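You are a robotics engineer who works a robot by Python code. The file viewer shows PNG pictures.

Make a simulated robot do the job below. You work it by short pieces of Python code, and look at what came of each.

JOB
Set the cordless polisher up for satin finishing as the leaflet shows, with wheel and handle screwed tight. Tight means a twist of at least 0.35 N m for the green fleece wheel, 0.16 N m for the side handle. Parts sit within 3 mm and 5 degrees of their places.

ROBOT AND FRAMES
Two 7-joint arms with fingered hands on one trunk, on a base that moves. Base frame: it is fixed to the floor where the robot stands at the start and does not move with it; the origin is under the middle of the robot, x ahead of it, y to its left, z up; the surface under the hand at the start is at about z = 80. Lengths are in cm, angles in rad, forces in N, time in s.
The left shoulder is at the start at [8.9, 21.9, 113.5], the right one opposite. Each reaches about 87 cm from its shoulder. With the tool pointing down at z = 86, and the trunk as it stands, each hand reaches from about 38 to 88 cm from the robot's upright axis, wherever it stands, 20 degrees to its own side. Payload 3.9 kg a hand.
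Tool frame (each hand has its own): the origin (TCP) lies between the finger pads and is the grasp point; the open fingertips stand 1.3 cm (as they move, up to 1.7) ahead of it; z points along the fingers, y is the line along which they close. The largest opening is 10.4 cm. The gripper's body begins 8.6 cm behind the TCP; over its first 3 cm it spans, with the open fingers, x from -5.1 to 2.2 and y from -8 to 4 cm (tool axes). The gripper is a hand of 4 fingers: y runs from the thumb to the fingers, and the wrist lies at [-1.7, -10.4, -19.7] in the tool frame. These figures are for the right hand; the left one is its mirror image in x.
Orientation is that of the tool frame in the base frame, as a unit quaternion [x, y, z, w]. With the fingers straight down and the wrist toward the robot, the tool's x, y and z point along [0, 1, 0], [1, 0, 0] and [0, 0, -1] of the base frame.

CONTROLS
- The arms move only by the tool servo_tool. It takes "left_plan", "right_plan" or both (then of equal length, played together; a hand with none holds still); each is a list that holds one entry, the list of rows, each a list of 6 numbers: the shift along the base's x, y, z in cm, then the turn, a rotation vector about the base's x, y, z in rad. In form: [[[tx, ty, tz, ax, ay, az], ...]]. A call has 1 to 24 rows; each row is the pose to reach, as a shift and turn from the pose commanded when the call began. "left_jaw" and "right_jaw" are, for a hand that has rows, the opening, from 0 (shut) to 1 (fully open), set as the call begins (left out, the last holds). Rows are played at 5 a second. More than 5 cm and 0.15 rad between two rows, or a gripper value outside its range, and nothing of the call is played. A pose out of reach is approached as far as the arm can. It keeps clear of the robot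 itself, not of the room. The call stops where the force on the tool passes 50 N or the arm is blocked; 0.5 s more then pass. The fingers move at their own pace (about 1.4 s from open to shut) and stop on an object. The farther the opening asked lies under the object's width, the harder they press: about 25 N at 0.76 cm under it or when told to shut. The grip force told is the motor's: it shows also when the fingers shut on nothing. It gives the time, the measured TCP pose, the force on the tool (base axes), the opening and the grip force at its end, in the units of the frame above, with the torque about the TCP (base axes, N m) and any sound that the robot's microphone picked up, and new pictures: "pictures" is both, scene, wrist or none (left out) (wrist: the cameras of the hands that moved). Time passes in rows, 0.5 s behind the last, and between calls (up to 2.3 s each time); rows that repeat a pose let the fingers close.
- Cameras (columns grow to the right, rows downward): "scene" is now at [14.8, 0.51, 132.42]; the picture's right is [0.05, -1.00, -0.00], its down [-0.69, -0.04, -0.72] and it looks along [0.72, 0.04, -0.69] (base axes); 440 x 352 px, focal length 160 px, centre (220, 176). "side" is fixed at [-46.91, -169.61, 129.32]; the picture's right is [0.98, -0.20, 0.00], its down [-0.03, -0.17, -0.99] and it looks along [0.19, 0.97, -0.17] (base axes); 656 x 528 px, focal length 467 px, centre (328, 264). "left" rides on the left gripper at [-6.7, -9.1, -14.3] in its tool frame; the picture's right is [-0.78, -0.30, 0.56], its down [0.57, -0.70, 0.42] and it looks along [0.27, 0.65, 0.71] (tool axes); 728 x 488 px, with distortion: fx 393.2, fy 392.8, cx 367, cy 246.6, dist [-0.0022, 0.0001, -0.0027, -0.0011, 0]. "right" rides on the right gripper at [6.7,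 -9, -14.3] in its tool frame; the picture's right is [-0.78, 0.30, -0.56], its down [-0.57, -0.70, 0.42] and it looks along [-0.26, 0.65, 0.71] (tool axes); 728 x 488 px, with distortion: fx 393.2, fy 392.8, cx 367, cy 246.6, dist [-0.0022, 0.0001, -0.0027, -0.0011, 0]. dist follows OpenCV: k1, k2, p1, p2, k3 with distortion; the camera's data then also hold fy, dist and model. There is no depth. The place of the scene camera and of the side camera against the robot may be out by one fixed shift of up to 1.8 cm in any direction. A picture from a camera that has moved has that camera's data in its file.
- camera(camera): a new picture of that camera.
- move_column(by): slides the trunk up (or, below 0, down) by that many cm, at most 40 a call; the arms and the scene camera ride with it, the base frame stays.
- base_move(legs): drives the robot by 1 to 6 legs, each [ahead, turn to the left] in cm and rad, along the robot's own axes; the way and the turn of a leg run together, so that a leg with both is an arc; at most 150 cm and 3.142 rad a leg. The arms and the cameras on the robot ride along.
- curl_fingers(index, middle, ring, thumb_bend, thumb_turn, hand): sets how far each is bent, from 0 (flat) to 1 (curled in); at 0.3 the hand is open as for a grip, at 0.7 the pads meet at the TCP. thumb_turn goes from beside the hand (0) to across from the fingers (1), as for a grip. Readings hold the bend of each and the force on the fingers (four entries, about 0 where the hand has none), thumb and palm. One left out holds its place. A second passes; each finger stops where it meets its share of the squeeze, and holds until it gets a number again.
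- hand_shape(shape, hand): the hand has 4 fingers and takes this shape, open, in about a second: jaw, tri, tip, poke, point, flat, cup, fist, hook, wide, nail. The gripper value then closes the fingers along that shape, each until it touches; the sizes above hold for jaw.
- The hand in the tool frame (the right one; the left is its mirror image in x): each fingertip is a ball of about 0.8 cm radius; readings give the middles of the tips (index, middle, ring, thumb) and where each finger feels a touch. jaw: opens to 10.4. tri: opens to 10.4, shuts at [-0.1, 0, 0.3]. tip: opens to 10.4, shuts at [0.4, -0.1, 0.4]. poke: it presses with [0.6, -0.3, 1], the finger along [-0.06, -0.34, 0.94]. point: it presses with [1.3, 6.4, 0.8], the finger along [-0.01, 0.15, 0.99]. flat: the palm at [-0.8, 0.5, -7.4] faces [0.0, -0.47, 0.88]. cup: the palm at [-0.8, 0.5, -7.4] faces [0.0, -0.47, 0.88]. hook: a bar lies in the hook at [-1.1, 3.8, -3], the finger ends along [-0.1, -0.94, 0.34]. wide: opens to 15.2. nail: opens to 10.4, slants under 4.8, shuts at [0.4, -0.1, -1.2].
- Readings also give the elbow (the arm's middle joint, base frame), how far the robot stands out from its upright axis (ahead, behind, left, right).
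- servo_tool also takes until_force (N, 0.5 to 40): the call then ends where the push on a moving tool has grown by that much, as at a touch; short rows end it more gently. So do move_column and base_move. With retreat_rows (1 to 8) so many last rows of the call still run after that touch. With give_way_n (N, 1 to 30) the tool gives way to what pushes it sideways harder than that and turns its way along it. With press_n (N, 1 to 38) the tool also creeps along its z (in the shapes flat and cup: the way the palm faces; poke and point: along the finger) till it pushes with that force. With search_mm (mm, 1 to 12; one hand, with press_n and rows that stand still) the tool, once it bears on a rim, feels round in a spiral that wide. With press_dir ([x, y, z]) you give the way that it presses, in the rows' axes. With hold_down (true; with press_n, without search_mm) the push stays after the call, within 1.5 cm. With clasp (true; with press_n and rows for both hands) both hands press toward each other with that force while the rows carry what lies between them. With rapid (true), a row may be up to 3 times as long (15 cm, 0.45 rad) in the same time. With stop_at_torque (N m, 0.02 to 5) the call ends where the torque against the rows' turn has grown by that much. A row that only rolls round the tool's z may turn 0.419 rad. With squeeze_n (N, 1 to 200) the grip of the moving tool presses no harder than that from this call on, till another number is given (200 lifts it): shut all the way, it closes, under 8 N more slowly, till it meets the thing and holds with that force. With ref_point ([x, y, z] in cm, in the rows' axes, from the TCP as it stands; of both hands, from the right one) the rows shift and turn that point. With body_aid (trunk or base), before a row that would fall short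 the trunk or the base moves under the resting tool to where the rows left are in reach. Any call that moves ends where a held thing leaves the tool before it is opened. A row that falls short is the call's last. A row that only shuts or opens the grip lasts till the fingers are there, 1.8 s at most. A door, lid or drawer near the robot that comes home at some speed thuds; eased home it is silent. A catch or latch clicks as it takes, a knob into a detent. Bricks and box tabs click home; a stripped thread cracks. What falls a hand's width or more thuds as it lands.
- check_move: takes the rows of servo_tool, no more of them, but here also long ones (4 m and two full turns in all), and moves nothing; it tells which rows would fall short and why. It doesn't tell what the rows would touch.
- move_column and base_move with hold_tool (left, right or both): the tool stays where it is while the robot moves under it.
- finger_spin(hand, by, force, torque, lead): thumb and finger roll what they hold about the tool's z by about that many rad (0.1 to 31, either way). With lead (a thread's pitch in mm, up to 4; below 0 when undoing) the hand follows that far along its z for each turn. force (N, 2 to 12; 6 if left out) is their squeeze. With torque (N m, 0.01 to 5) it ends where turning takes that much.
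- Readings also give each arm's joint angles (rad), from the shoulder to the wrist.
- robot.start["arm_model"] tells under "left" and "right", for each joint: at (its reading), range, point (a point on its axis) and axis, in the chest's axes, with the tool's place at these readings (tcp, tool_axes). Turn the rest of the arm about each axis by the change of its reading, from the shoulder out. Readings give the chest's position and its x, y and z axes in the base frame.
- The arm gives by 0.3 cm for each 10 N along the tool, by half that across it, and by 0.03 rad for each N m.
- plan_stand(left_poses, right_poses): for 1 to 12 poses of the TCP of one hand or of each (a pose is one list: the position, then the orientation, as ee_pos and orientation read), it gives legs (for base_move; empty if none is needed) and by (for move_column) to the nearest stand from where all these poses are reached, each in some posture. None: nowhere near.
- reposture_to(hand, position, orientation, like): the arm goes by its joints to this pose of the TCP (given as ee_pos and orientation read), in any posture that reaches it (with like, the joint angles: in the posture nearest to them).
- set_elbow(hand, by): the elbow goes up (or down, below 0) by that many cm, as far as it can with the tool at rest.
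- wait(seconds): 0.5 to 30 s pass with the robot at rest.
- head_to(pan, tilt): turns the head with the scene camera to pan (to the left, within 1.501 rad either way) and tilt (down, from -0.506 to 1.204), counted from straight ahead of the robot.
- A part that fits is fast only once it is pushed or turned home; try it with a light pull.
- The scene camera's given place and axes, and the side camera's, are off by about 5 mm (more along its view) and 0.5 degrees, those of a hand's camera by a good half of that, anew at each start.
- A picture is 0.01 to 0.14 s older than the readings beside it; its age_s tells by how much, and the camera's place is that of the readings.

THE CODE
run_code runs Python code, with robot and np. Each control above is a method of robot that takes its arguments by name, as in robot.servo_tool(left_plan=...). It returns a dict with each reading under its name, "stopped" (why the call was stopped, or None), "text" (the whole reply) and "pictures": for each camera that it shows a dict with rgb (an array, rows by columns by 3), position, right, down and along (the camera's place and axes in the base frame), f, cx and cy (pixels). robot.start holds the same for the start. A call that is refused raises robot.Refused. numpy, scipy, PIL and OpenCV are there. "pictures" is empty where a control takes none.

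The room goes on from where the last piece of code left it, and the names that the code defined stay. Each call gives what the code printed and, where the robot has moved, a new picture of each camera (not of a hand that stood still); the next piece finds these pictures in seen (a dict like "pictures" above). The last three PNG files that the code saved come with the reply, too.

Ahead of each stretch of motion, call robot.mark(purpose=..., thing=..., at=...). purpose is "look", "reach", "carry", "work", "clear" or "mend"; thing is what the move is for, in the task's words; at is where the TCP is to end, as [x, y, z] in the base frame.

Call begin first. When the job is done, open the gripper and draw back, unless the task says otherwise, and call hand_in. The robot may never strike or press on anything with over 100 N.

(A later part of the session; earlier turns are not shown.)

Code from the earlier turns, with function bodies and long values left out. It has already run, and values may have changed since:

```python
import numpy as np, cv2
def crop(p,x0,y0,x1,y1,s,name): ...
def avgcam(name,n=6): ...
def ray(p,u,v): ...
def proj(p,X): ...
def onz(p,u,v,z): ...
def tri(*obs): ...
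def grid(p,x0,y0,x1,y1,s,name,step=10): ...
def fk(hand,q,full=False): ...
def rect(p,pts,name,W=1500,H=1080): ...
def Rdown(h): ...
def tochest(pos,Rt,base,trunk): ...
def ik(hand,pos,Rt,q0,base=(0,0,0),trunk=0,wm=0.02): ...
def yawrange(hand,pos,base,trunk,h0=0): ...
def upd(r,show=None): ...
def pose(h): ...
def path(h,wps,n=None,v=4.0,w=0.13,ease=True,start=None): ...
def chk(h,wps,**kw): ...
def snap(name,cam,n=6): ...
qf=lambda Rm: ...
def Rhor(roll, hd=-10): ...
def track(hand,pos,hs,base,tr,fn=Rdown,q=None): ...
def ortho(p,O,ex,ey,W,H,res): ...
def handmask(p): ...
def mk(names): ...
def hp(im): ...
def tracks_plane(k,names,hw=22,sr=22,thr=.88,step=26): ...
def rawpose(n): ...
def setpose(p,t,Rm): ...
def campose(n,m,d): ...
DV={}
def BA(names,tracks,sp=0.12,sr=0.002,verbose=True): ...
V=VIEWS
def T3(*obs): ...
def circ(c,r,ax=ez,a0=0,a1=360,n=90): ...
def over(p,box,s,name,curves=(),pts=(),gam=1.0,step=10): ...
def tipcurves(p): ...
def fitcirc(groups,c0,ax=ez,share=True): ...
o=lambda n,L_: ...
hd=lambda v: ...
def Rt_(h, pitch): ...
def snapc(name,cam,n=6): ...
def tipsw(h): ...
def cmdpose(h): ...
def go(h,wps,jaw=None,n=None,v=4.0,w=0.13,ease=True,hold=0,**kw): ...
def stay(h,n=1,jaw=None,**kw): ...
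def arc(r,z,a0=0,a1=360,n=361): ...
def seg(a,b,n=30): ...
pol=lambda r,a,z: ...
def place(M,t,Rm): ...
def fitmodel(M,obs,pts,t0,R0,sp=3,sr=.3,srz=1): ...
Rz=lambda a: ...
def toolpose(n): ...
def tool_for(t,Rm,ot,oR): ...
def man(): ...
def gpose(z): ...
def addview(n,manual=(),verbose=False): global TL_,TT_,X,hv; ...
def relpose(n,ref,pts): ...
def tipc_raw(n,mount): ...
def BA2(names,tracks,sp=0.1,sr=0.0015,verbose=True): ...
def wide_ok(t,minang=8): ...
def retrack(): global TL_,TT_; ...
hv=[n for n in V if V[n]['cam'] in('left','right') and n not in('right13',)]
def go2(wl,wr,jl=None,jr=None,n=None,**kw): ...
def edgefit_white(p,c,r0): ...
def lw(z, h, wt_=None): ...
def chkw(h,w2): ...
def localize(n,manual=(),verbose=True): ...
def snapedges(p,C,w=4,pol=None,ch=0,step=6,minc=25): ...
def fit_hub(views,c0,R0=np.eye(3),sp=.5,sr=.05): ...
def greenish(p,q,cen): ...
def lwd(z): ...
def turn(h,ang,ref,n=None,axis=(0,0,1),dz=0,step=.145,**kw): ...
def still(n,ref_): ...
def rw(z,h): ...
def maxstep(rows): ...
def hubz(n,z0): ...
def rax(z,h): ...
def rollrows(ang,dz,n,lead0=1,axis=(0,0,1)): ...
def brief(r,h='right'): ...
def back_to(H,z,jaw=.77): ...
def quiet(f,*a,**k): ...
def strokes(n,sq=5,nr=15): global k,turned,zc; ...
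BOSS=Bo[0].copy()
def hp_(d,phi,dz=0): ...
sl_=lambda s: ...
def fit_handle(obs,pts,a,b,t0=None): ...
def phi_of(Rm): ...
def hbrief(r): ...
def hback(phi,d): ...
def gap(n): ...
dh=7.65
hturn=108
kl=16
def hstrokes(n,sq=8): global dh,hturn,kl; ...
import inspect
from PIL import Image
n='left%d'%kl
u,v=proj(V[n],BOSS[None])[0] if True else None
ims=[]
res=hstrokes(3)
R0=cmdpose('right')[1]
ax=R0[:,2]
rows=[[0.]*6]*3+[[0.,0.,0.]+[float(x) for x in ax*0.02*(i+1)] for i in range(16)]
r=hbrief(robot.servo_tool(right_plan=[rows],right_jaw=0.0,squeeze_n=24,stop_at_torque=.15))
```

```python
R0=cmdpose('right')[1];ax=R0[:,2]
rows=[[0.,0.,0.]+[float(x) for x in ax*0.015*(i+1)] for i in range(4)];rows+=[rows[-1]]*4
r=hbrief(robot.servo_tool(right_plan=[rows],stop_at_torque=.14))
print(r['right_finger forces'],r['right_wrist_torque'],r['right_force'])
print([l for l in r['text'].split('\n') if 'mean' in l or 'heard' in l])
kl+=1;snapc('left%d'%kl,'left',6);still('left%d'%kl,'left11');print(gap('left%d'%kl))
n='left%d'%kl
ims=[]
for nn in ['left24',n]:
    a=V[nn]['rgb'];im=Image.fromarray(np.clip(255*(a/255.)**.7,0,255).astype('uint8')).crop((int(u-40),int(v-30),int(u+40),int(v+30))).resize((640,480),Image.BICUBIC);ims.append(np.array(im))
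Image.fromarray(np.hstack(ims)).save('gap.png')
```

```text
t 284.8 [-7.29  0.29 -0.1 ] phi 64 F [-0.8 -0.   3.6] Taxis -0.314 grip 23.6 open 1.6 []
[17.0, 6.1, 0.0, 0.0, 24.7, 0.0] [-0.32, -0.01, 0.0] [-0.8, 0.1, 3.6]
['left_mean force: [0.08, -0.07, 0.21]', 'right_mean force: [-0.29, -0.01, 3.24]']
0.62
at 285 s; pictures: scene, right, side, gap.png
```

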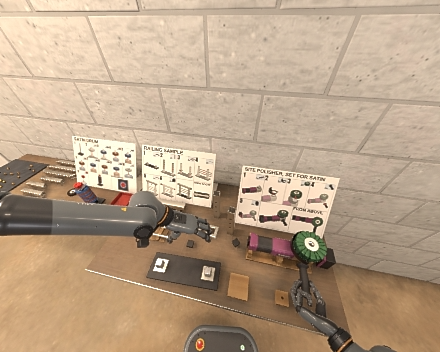

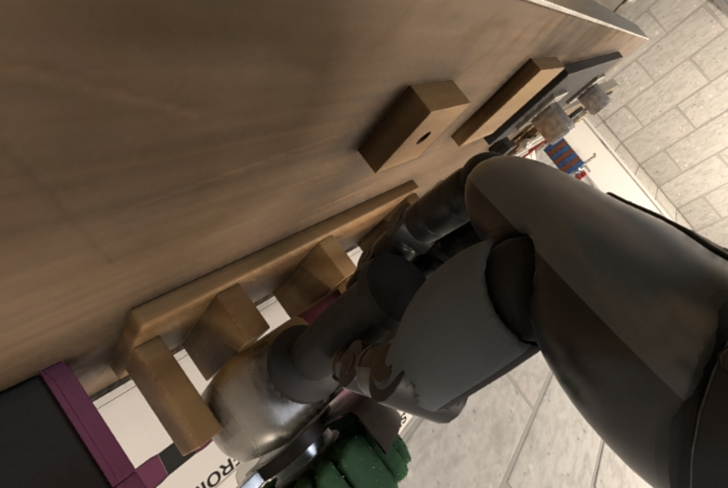

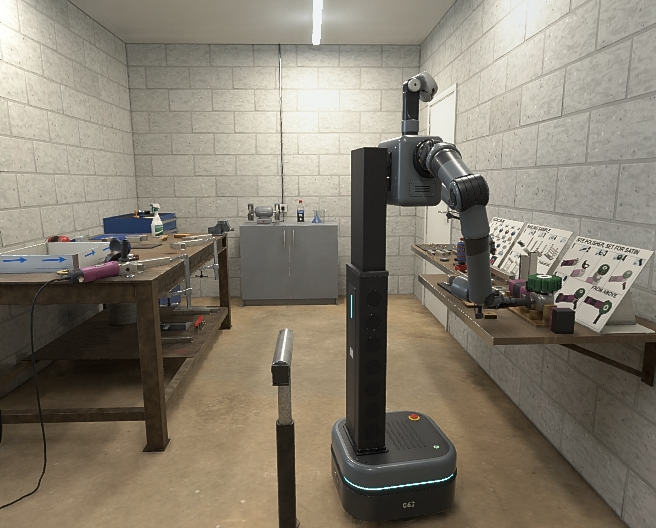

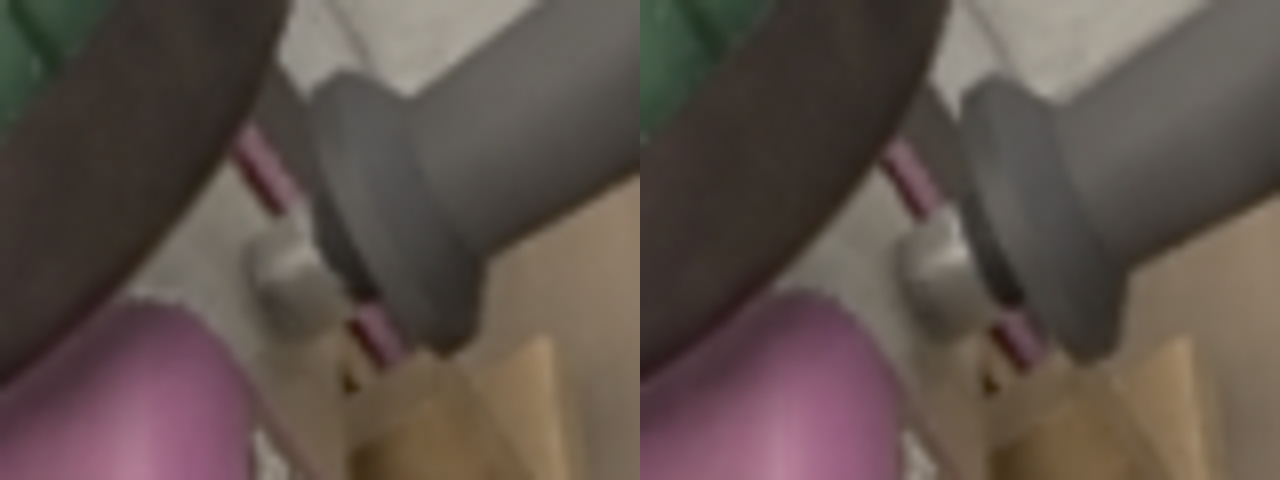

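```python
print(sorted(V.keys()))
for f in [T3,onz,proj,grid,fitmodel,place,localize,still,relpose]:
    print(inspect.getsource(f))
def vis(X):
    out=[]
    for n,p in V.items():
        try:
            uv=proj(p,np.array(X,float))[0];d=(np.array(X)-np.array(p['position']))
            if d@np.array(p['along'])>0 and 0<uv[0]<p['rgb'].shape[1] and 0<uv[1]<p['rgb'].shape[0]:out.append((n,uv.round().tolist(),round(float(np.linalg.norm(d)),1),(d/np.linalg.norm(d)).round(2).tolist()))
        except Exception as e: pass
    return out
for o in vis([55.5,-42,87.5]):print(o)
print()
for o in vis([59,-9,89]):print(o)
```

```text
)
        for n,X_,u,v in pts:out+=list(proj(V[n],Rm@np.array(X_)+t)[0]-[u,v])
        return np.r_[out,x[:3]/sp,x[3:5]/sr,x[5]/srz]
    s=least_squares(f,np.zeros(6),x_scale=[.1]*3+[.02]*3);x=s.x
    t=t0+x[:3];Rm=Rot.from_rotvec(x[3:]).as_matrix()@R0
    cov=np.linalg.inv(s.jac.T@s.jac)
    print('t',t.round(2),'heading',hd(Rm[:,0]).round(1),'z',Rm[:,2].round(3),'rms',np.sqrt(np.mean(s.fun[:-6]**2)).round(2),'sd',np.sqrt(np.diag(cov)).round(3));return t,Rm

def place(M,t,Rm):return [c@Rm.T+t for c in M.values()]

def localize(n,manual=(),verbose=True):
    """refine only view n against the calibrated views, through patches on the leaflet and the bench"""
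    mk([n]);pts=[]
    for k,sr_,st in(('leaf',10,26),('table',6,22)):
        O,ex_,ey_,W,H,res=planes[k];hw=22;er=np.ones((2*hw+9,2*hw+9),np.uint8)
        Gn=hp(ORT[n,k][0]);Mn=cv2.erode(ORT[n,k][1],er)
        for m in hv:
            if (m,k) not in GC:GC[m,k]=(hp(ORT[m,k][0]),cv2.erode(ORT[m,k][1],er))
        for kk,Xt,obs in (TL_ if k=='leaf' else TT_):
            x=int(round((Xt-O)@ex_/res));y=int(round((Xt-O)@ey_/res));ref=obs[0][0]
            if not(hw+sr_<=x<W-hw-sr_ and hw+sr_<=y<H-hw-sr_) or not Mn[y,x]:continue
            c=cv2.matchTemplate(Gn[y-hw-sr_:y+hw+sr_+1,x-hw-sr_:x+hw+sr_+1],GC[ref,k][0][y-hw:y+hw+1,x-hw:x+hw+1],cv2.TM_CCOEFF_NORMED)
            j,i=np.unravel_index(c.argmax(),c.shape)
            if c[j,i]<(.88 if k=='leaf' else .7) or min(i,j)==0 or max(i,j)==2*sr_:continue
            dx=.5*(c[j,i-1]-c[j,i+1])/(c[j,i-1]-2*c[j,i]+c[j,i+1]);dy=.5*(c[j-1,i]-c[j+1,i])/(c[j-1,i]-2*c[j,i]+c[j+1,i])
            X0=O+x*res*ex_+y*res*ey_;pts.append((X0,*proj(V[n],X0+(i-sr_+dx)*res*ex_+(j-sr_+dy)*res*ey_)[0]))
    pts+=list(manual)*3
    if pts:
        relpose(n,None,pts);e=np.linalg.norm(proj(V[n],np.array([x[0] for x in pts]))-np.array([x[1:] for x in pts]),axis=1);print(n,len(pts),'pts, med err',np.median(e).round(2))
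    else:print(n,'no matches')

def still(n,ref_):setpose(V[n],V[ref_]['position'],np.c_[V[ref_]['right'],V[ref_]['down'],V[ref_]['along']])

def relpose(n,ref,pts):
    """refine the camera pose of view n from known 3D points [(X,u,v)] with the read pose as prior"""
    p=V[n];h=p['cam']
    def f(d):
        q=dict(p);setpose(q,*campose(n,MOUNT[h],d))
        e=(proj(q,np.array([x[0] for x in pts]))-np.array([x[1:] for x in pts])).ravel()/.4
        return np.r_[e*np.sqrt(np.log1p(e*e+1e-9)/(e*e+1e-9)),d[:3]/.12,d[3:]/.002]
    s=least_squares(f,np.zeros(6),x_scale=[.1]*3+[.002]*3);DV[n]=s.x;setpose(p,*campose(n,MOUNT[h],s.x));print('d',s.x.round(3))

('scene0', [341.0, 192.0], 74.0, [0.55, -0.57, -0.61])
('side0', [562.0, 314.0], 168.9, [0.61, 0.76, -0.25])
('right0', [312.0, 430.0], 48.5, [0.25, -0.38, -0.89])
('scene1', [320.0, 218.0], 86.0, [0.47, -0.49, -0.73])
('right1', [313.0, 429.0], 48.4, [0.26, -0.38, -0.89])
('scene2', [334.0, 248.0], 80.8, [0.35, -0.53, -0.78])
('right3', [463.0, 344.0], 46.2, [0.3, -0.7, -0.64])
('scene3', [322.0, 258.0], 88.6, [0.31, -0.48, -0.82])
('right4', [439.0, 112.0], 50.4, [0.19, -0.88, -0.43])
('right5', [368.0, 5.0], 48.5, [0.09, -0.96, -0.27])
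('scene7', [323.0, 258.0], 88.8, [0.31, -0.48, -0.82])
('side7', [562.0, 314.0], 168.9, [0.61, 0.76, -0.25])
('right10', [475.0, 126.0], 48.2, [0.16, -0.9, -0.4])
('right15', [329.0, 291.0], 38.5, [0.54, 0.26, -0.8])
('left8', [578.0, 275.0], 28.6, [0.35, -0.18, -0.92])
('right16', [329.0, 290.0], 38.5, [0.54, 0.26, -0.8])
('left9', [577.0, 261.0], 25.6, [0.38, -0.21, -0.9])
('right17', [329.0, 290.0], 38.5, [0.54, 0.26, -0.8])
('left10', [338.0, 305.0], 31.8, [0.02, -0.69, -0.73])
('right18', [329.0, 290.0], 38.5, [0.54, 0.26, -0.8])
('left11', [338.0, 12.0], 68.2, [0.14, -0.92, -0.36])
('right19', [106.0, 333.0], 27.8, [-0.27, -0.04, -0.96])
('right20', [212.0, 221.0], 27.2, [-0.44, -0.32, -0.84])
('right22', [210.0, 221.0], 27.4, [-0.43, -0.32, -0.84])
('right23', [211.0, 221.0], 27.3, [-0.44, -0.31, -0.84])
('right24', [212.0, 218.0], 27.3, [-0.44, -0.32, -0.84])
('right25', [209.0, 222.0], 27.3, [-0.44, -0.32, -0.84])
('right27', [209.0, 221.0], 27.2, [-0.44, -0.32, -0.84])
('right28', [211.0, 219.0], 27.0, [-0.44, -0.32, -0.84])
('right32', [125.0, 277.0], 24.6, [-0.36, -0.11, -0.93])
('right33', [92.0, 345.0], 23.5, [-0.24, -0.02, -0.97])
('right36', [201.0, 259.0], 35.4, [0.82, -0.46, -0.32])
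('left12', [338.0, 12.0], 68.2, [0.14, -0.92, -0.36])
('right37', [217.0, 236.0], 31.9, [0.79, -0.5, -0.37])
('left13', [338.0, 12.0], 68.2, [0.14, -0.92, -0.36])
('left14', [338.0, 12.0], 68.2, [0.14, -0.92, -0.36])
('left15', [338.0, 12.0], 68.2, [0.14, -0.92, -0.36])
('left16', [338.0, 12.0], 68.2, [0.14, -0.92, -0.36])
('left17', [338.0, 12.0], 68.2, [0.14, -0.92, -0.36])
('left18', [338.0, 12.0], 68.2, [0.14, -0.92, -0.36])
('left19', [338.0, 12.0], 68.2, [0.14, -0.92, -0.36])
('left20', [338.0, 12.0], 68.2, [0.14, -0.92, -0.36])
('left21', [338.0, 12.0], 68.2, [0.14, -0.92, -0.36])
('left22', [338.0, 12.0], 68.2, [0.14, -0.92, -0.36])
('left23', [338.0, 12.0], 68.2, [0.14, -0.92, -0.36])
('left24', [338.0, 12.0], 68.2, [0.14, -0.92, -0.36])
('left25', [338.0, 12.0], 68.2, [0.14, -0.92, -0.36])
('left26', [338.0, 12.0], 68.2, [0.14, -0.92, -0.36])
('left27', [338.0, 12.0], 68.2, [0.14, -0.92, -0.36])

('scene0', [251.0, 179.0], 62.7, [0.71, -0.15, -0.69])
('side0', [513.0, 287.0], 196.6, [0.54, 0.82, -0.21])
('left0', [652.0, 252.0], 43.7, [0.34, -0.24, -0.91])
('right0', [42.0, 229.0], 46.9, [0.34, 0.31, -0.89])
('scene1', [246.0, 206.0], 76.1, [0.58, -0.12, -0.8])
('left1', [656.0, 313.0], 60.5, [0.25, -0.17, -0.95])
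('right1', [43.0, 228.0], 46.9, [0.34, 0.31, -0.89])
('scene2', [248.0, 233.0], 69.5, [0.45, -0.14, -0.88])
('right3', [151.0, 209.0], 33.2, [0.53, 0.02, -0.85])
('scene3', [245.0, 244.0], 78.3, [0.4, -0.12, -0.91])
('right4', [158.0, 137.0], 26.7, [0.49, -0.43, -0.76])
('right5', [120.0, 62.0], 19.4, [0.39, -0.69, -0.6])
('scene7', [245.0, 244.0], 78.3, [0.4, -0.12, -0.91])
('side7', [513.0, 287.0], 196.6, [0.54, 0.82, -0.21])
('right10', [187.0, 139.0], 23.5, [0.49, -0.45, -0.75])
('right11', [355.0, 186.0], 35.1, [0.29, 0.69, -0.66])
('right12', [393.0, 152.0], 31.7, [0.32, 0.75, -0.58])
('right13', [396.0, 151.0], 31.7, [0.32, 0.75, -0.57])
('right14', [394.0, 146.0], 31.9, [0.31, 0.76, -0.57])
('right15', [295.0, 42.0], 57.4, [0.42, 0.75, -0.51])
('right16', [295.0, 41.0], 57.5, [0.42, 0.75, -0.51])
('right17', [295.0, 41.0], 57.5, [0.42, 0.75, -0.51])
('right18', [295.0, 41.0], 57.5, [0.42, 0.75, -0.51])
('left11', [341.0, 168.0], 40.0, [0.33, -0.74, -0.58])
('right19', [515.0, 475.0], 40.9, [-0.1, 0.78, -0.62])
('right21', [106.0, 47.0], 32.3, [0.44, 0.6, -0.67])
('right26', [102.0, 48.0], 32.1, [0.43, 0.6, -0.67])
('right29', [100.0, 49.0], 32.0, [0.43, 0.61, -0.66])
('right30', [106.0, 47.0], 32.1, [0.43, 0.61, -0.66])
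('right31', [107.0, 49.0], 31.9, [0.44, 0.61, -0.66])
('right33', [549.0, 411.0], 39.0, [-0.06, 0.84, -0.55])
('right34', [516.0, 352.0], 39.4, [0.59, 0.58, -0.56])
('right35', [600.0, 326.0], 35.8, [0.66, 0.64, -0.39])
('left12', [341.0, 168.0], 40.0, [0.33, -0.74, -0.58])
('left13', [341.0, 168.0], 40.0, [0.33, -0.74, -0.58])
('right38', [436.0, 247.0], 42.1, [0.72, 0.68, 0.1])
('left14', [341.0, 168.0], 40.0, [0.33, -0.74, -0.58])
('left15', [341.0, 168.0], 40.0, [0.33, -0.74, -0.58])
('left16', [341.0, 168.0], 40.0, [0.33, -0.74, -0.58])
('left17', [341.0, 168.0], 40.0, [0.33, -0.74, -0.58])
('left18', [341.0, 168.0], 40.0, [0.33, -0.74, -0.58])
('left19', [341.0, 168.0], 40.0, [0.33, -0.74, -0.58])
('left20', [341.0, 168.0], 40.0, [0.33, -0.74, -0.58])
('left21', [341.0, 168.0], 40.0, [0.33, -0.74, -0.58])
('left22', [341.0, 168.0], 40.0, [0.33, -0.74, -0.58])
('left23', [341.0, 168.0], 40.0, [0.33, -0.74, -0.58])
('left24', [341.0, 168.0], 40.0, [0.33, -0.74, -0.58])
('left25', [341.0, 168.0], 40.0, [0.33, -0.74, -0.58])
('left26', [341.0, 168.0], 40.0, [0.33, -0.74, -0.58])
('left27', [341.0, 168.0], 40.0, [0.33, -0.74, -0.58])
at 285 s; pictures: none, as the robot has not moved
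```

```python
_=over(V['right19'],(0,240,220,440),5,'a.png',gam=.55,step=10)
_=over(V['right15'],(270,230,400,360),8,'b.png',gam=.55,step=10)
_=over(V['left9'],(490,170,690,370),5,'c.png',gam=.55,step=10)
print([n for n in V if n in DV], hv)
```

```text
['left0', 'right0', 'left1', 'right1', 'right2', 'left2', 'right3', 'left3', 'right4', 'right5', 'right6', 'right7', 'right8', 'right9', 'right10', 'right11', 'right12', 'right13', 'right14', 'right15', 'left8', 'right16', 'left9', 'left10', 'left11', 'right21', 'right26', 'right29', 'right30', 'right31', 'right36'] ['left0', 'right0', 'left1', 'right1', 'right2', 'left2', 'right3', 'left3', 'right4', 'right5', 'right6', 'right7', 'right8', 'right9', 'right10', 'right11', 'right12', 'right14']
at 285 s; pictures: a.png, b.png, c.png
```

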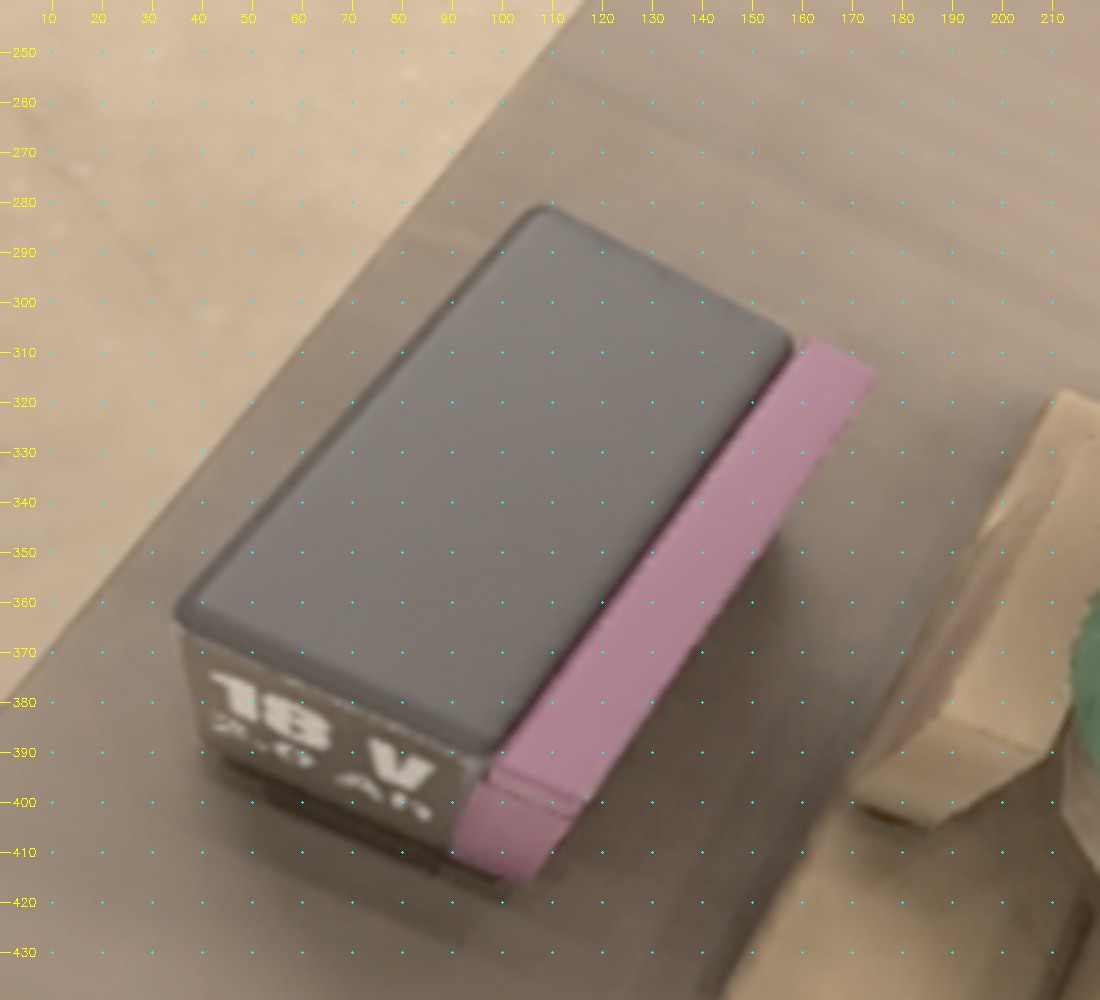

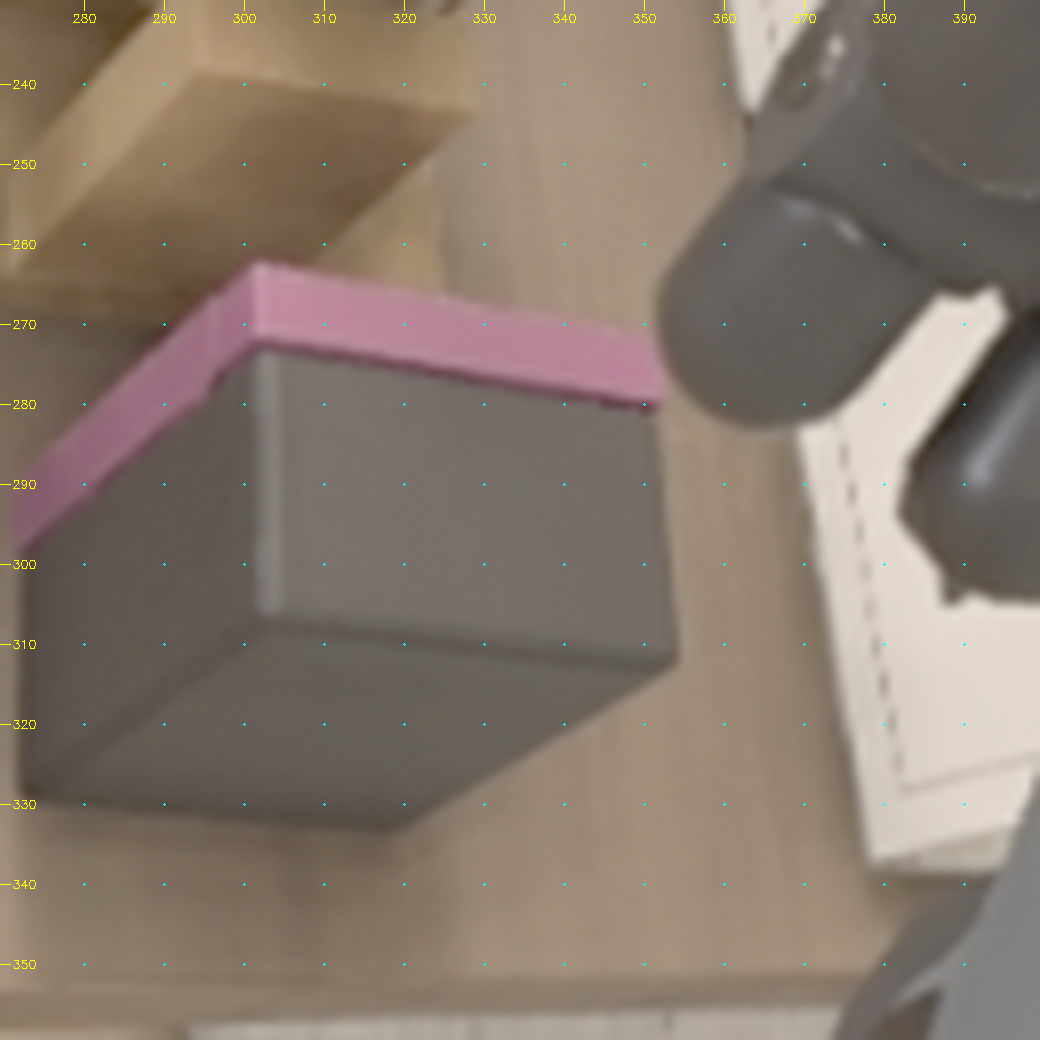

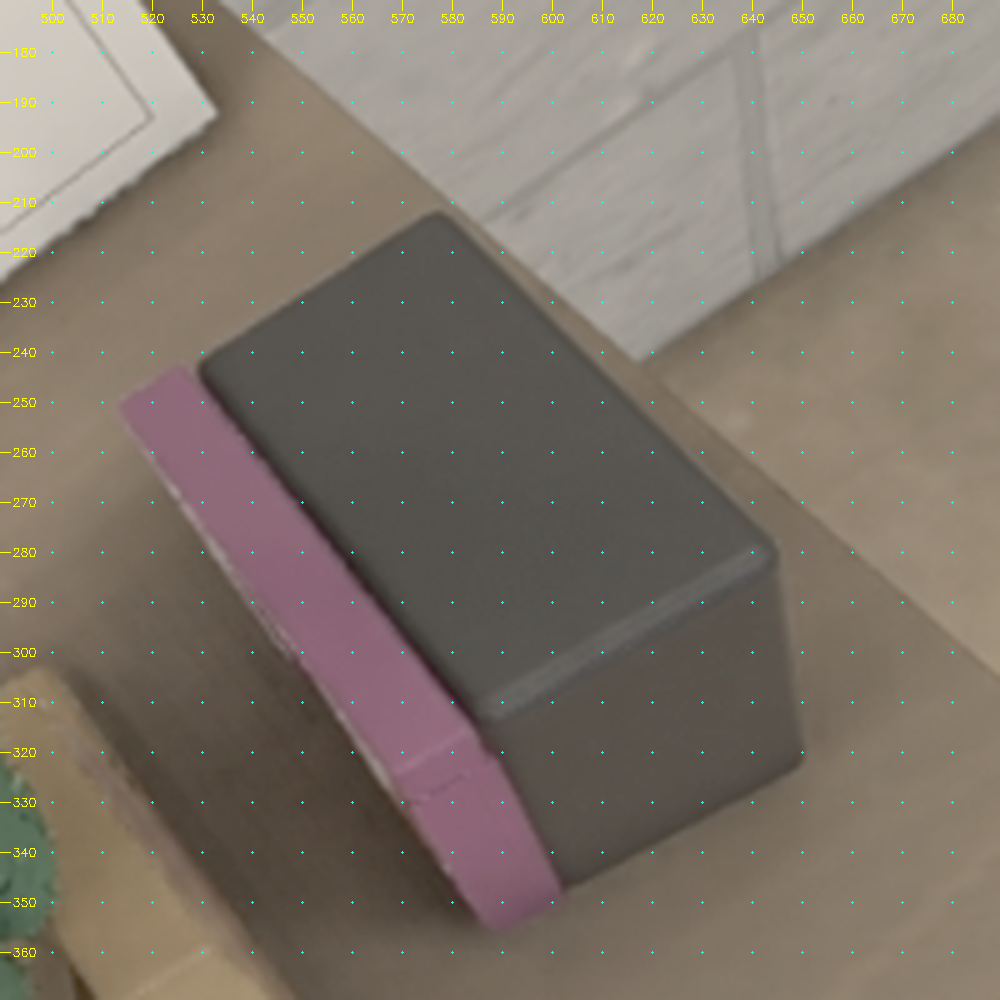

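```python
_=over(V['right3'],(410,300,510,400),10,'a.png',gam=.55,step=10)
_=over(V['right4'],(395,75,485,185),10,'b.png',gam=.55,step=10)
_=over(V['right36'],(150,160,280,310),7,'c.png',gam=.55,step=10)
```

```text
at 285 s; pictures: a.png, b.png, c.png
```

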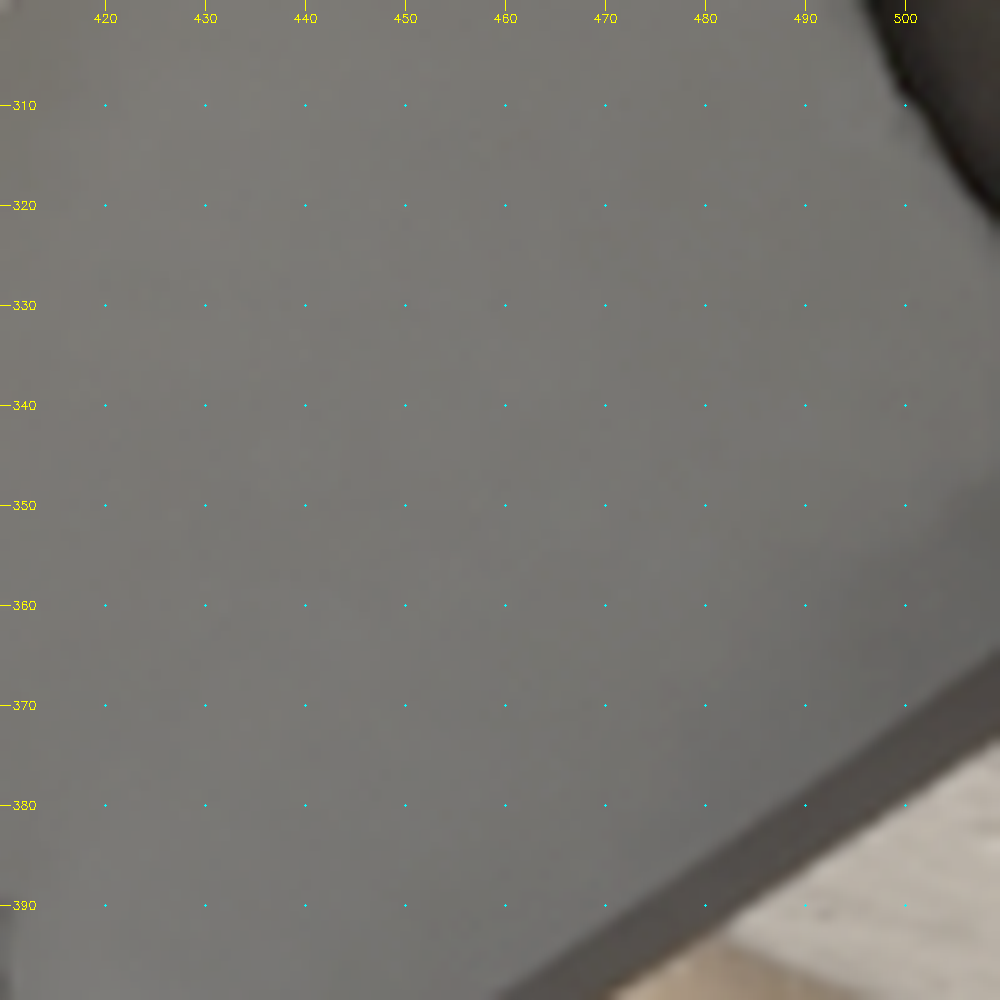

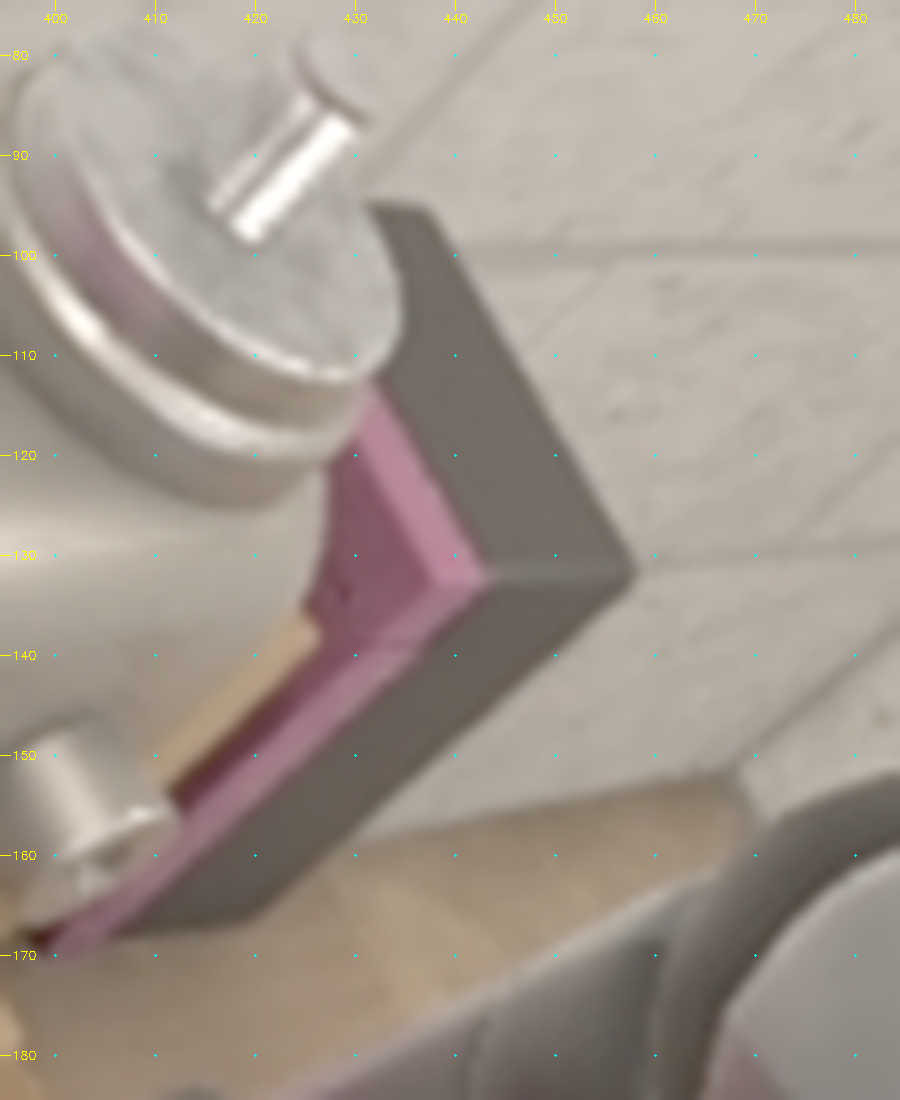

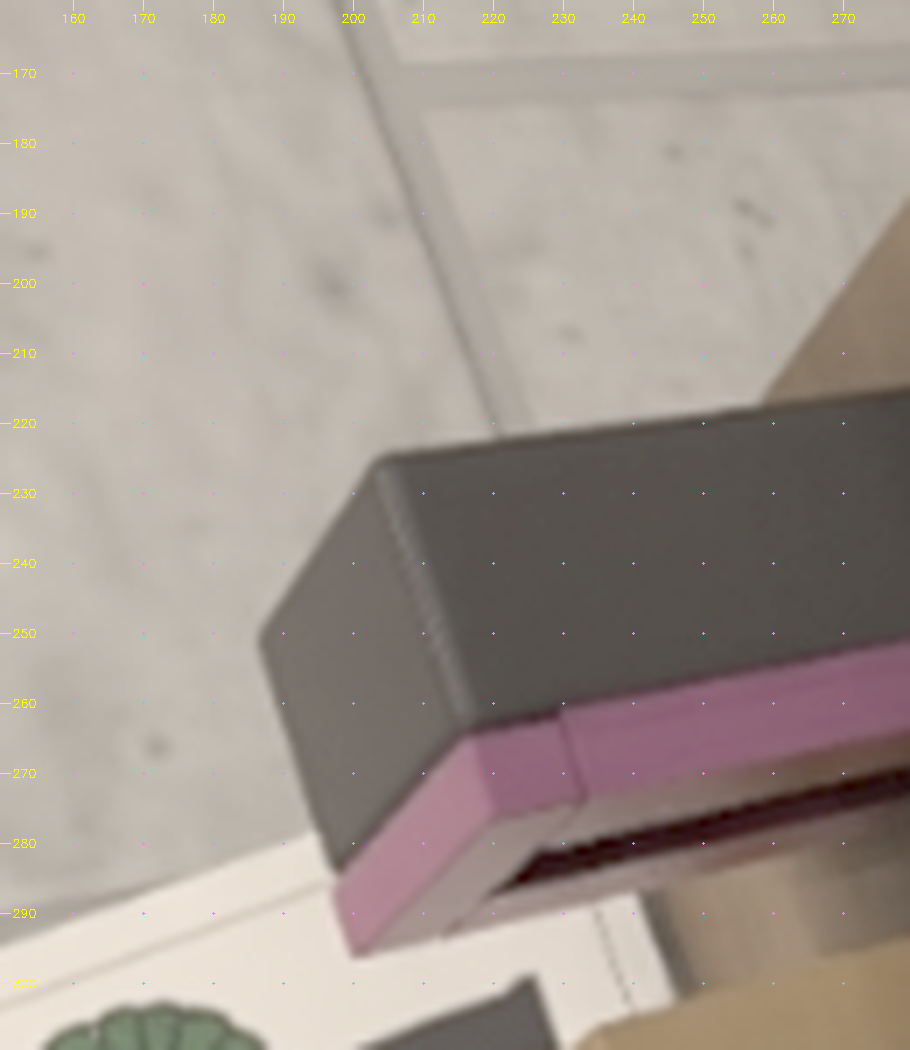

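```python
Pa=T3(('left9',567.2,324.5),('right15',301.5,262.3),('right36',220.3,276.3),('right4',438,133.2))
Pc=T3(('left9',583.5,315.3),('right15',301.5,271.7),('right36',217,264.3),('right4',443,132.3))
Pb=T3(('left9',513.3,250.8),('right36',200.2,296.5),('right19',116.8,400))
Pd=T3(('left9',525,242.3),('right36',197,286.7),('right19',97.6,393.2),('right15',353,279.7))
Pa2=T3(('left9',567.2,324.5),('right15',301.5,262.3),('right36',220.3,276.3),('right4',438,133.2),('right19',175.3,314.3))
print(Pa,Pb,Pc,Pd)
```

```text
(array([ 53.25, -38.91,  87.5 ]), [0.02, 0.01, 0.08, 0.08]) (array([ 58.79, -40.15,  87.56]), [0.06, 0.05, 0.09]) (array([ 53.05, -39.87,  87.49]), [0.03, 0.04, 0.05, 0.03]) (array([ 58.65, -41.08,  87.54]), [0.05, 0.05, 0.05, 0.02])
at 285 s; pictures: none, as the robot has not moved
```

```python
def box(x0,x1,y0,y1,z0,z1):
    c=lambda a,b,d:np.array([a,b,d],float)
    E={}
    i=0
    for y in(y0,y1):
        for z in(z0,z1):E[i]=seg(c(x0,y,z),c(x1,y,z));i+=1
    for x in(x0,x1):
        for z in(z0,z1):E[i]=seg(c(x,y0,z),c(x,y1,z));i+=1
    for x in(x0,x1):
        for y in(y0,y1):E[i]=seg(c(x,y,z0),c(x,y,z1));i+=1
    return list(E.values())
Pa,Pb,Pc,Pd=[x[0] for x in(Pa,Pb,Pc,Pd)]
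BO=(Pa+Pb)/2;BR=Rz(-12.4)
for nm,o in dict(bn_top=[('right15',302.3,307.3),('left9',645.8,280),('right36',203,224.3),('right4',458.5,131.5),('right19',107.5,279.5)],
  bf_top=[('right15',354.6,312.7),('left9',577,210.8),('right36',186,251),('right19',33.5,362.5),('right4',437,95)],
  bn_bot=[('right15',272,330),('left9',650.5,322.5),('right4',420,166.5)],
  pn_bot=[('left9',589,355.8),('right4',400,170.5)]).items():
    X,e=T3(*o);print(nm,X,(BR.T@(X-BO)).round(2),e)
print(BO,[(BR.T@(X-BO)).round(2) for X in(Pa,Pb,Pc,Pd)])
```

```text
bn_top [ 52.35 -43.26  87.45] [-2.78 -4.43 -0.08] [0.11, 0.04, 0.11, 0.09, 0.05]
bf_top [ 57.82 -44.45  87.46] [ 2.81 -4.42 -0.07] [0.06, 0.04, 0.12, 0.03, 0.06]
bn_bot [ 52.33 -43.27  80.09] [-2.8  -4.45 -7.44] [0.05, 0.07, 0.04]
pn_bot [ 53.12 -38.96  80.17] [-2.95 -0.07 -7.36] [0.06, 0.06]
[ 56.02 -39.53  87.53] [array([-2.84,  0.01, -0.03]), array([ 2.84, -0.01,  0.03]), array([-2.83, -0.97, -0.04]), array([ 2.9 , -0.95,  0.01])]
at 285 s; pictures: none, as the robot has not moved
```

```python
_=over(V['right5'],(10,0,230,200),5,'a.png',gam=.5,step=10)
_=over(V['right10'],(100,50,280,230),6,'b.png',gam=.5,step=10)
_=over(V['left27'],(290,110,400,220),10,'c.png',gam=.5,step=10)
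```

```text
at 285 s; pictures: a.png, b.png, c.png
```

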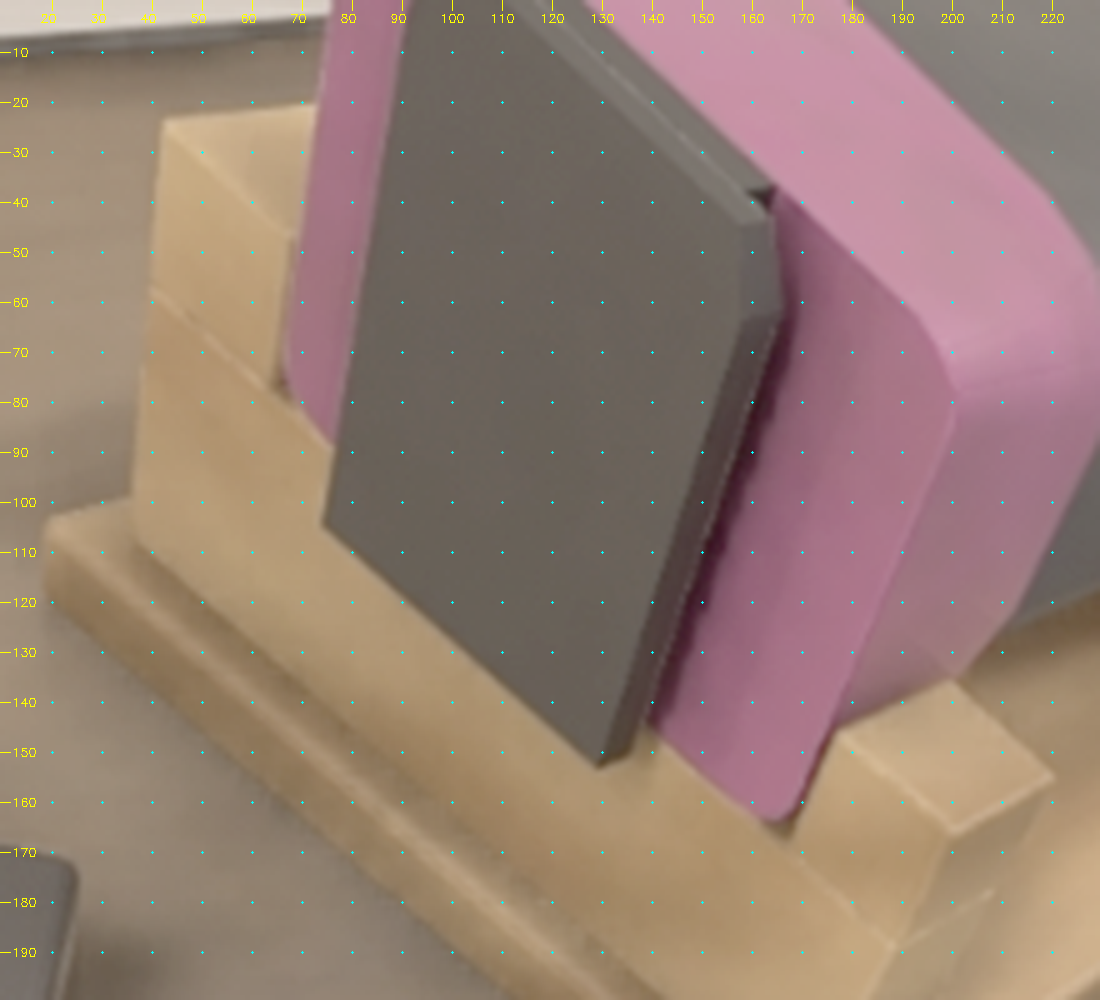

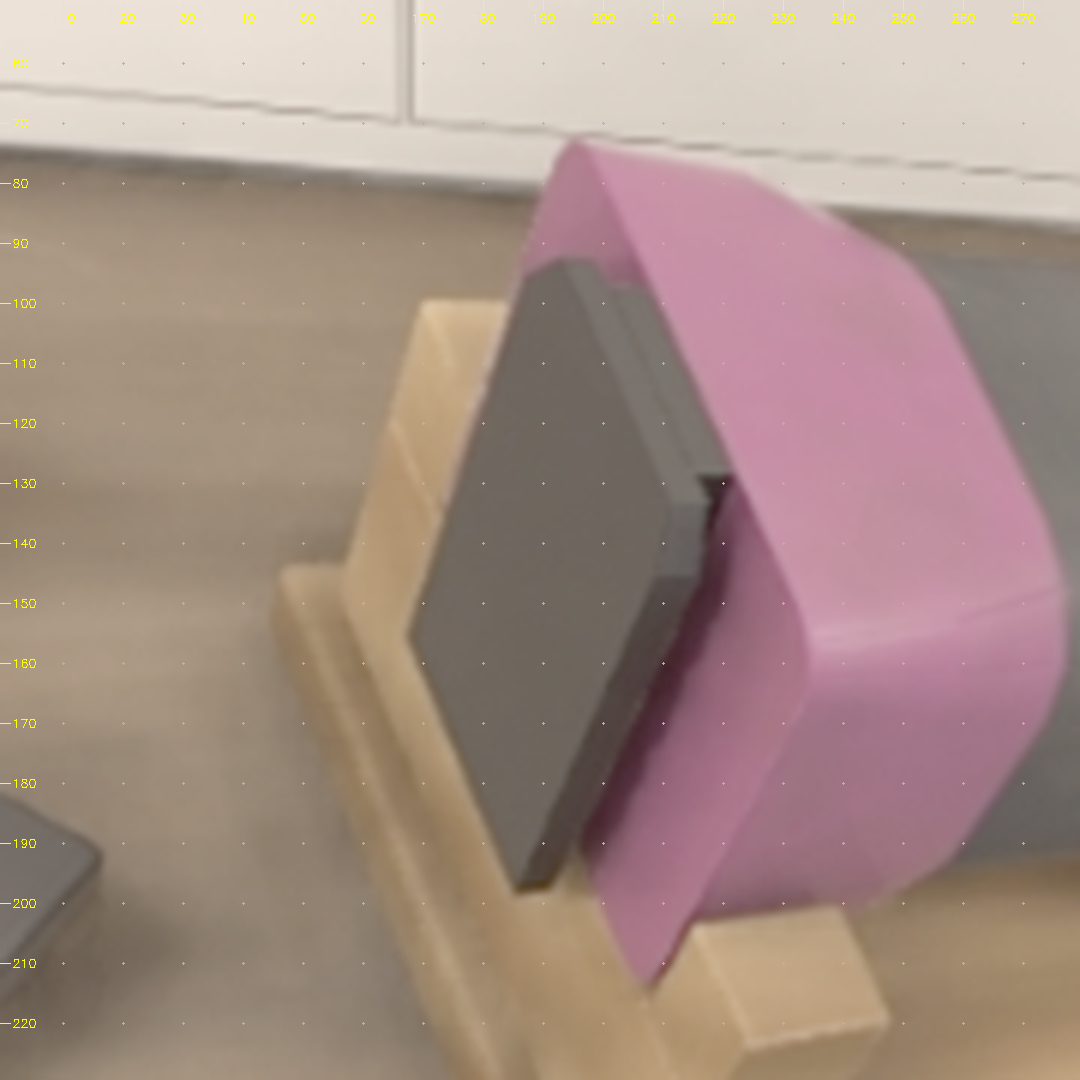

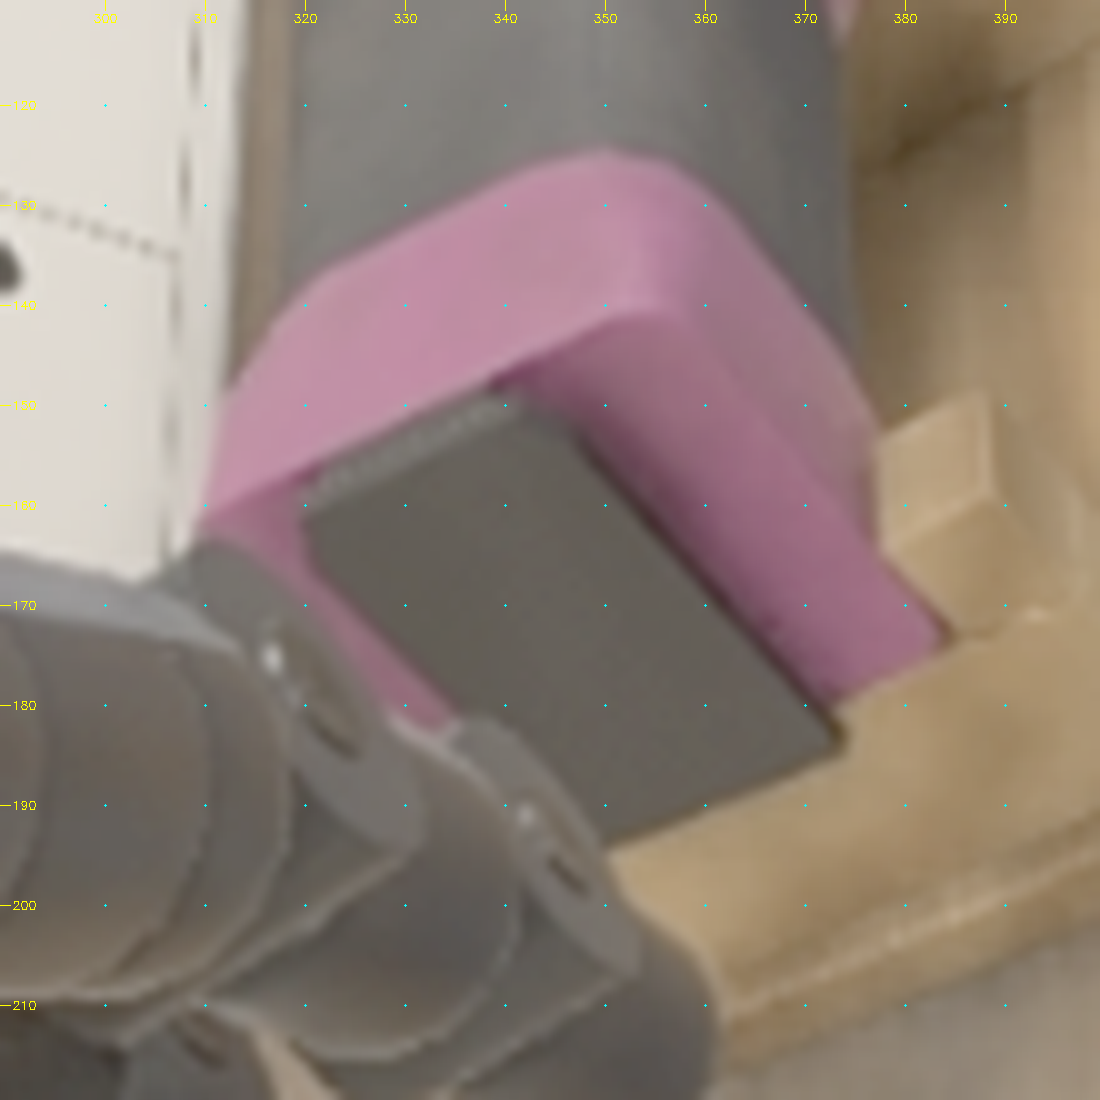

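```python
_=over(V['right21'],(50,0,170,110),9,'a.png',gam=.5,step=10)
_=over(V['right3'],(100,160,200,260),10,'b.png',gam=.5,step=10)
_=over(V['left11'],(290,110,400,220),10,'c.png',gam=.5,step=10)
```

```text
at 285 s; pictures: a.png, b.png, c.png
```

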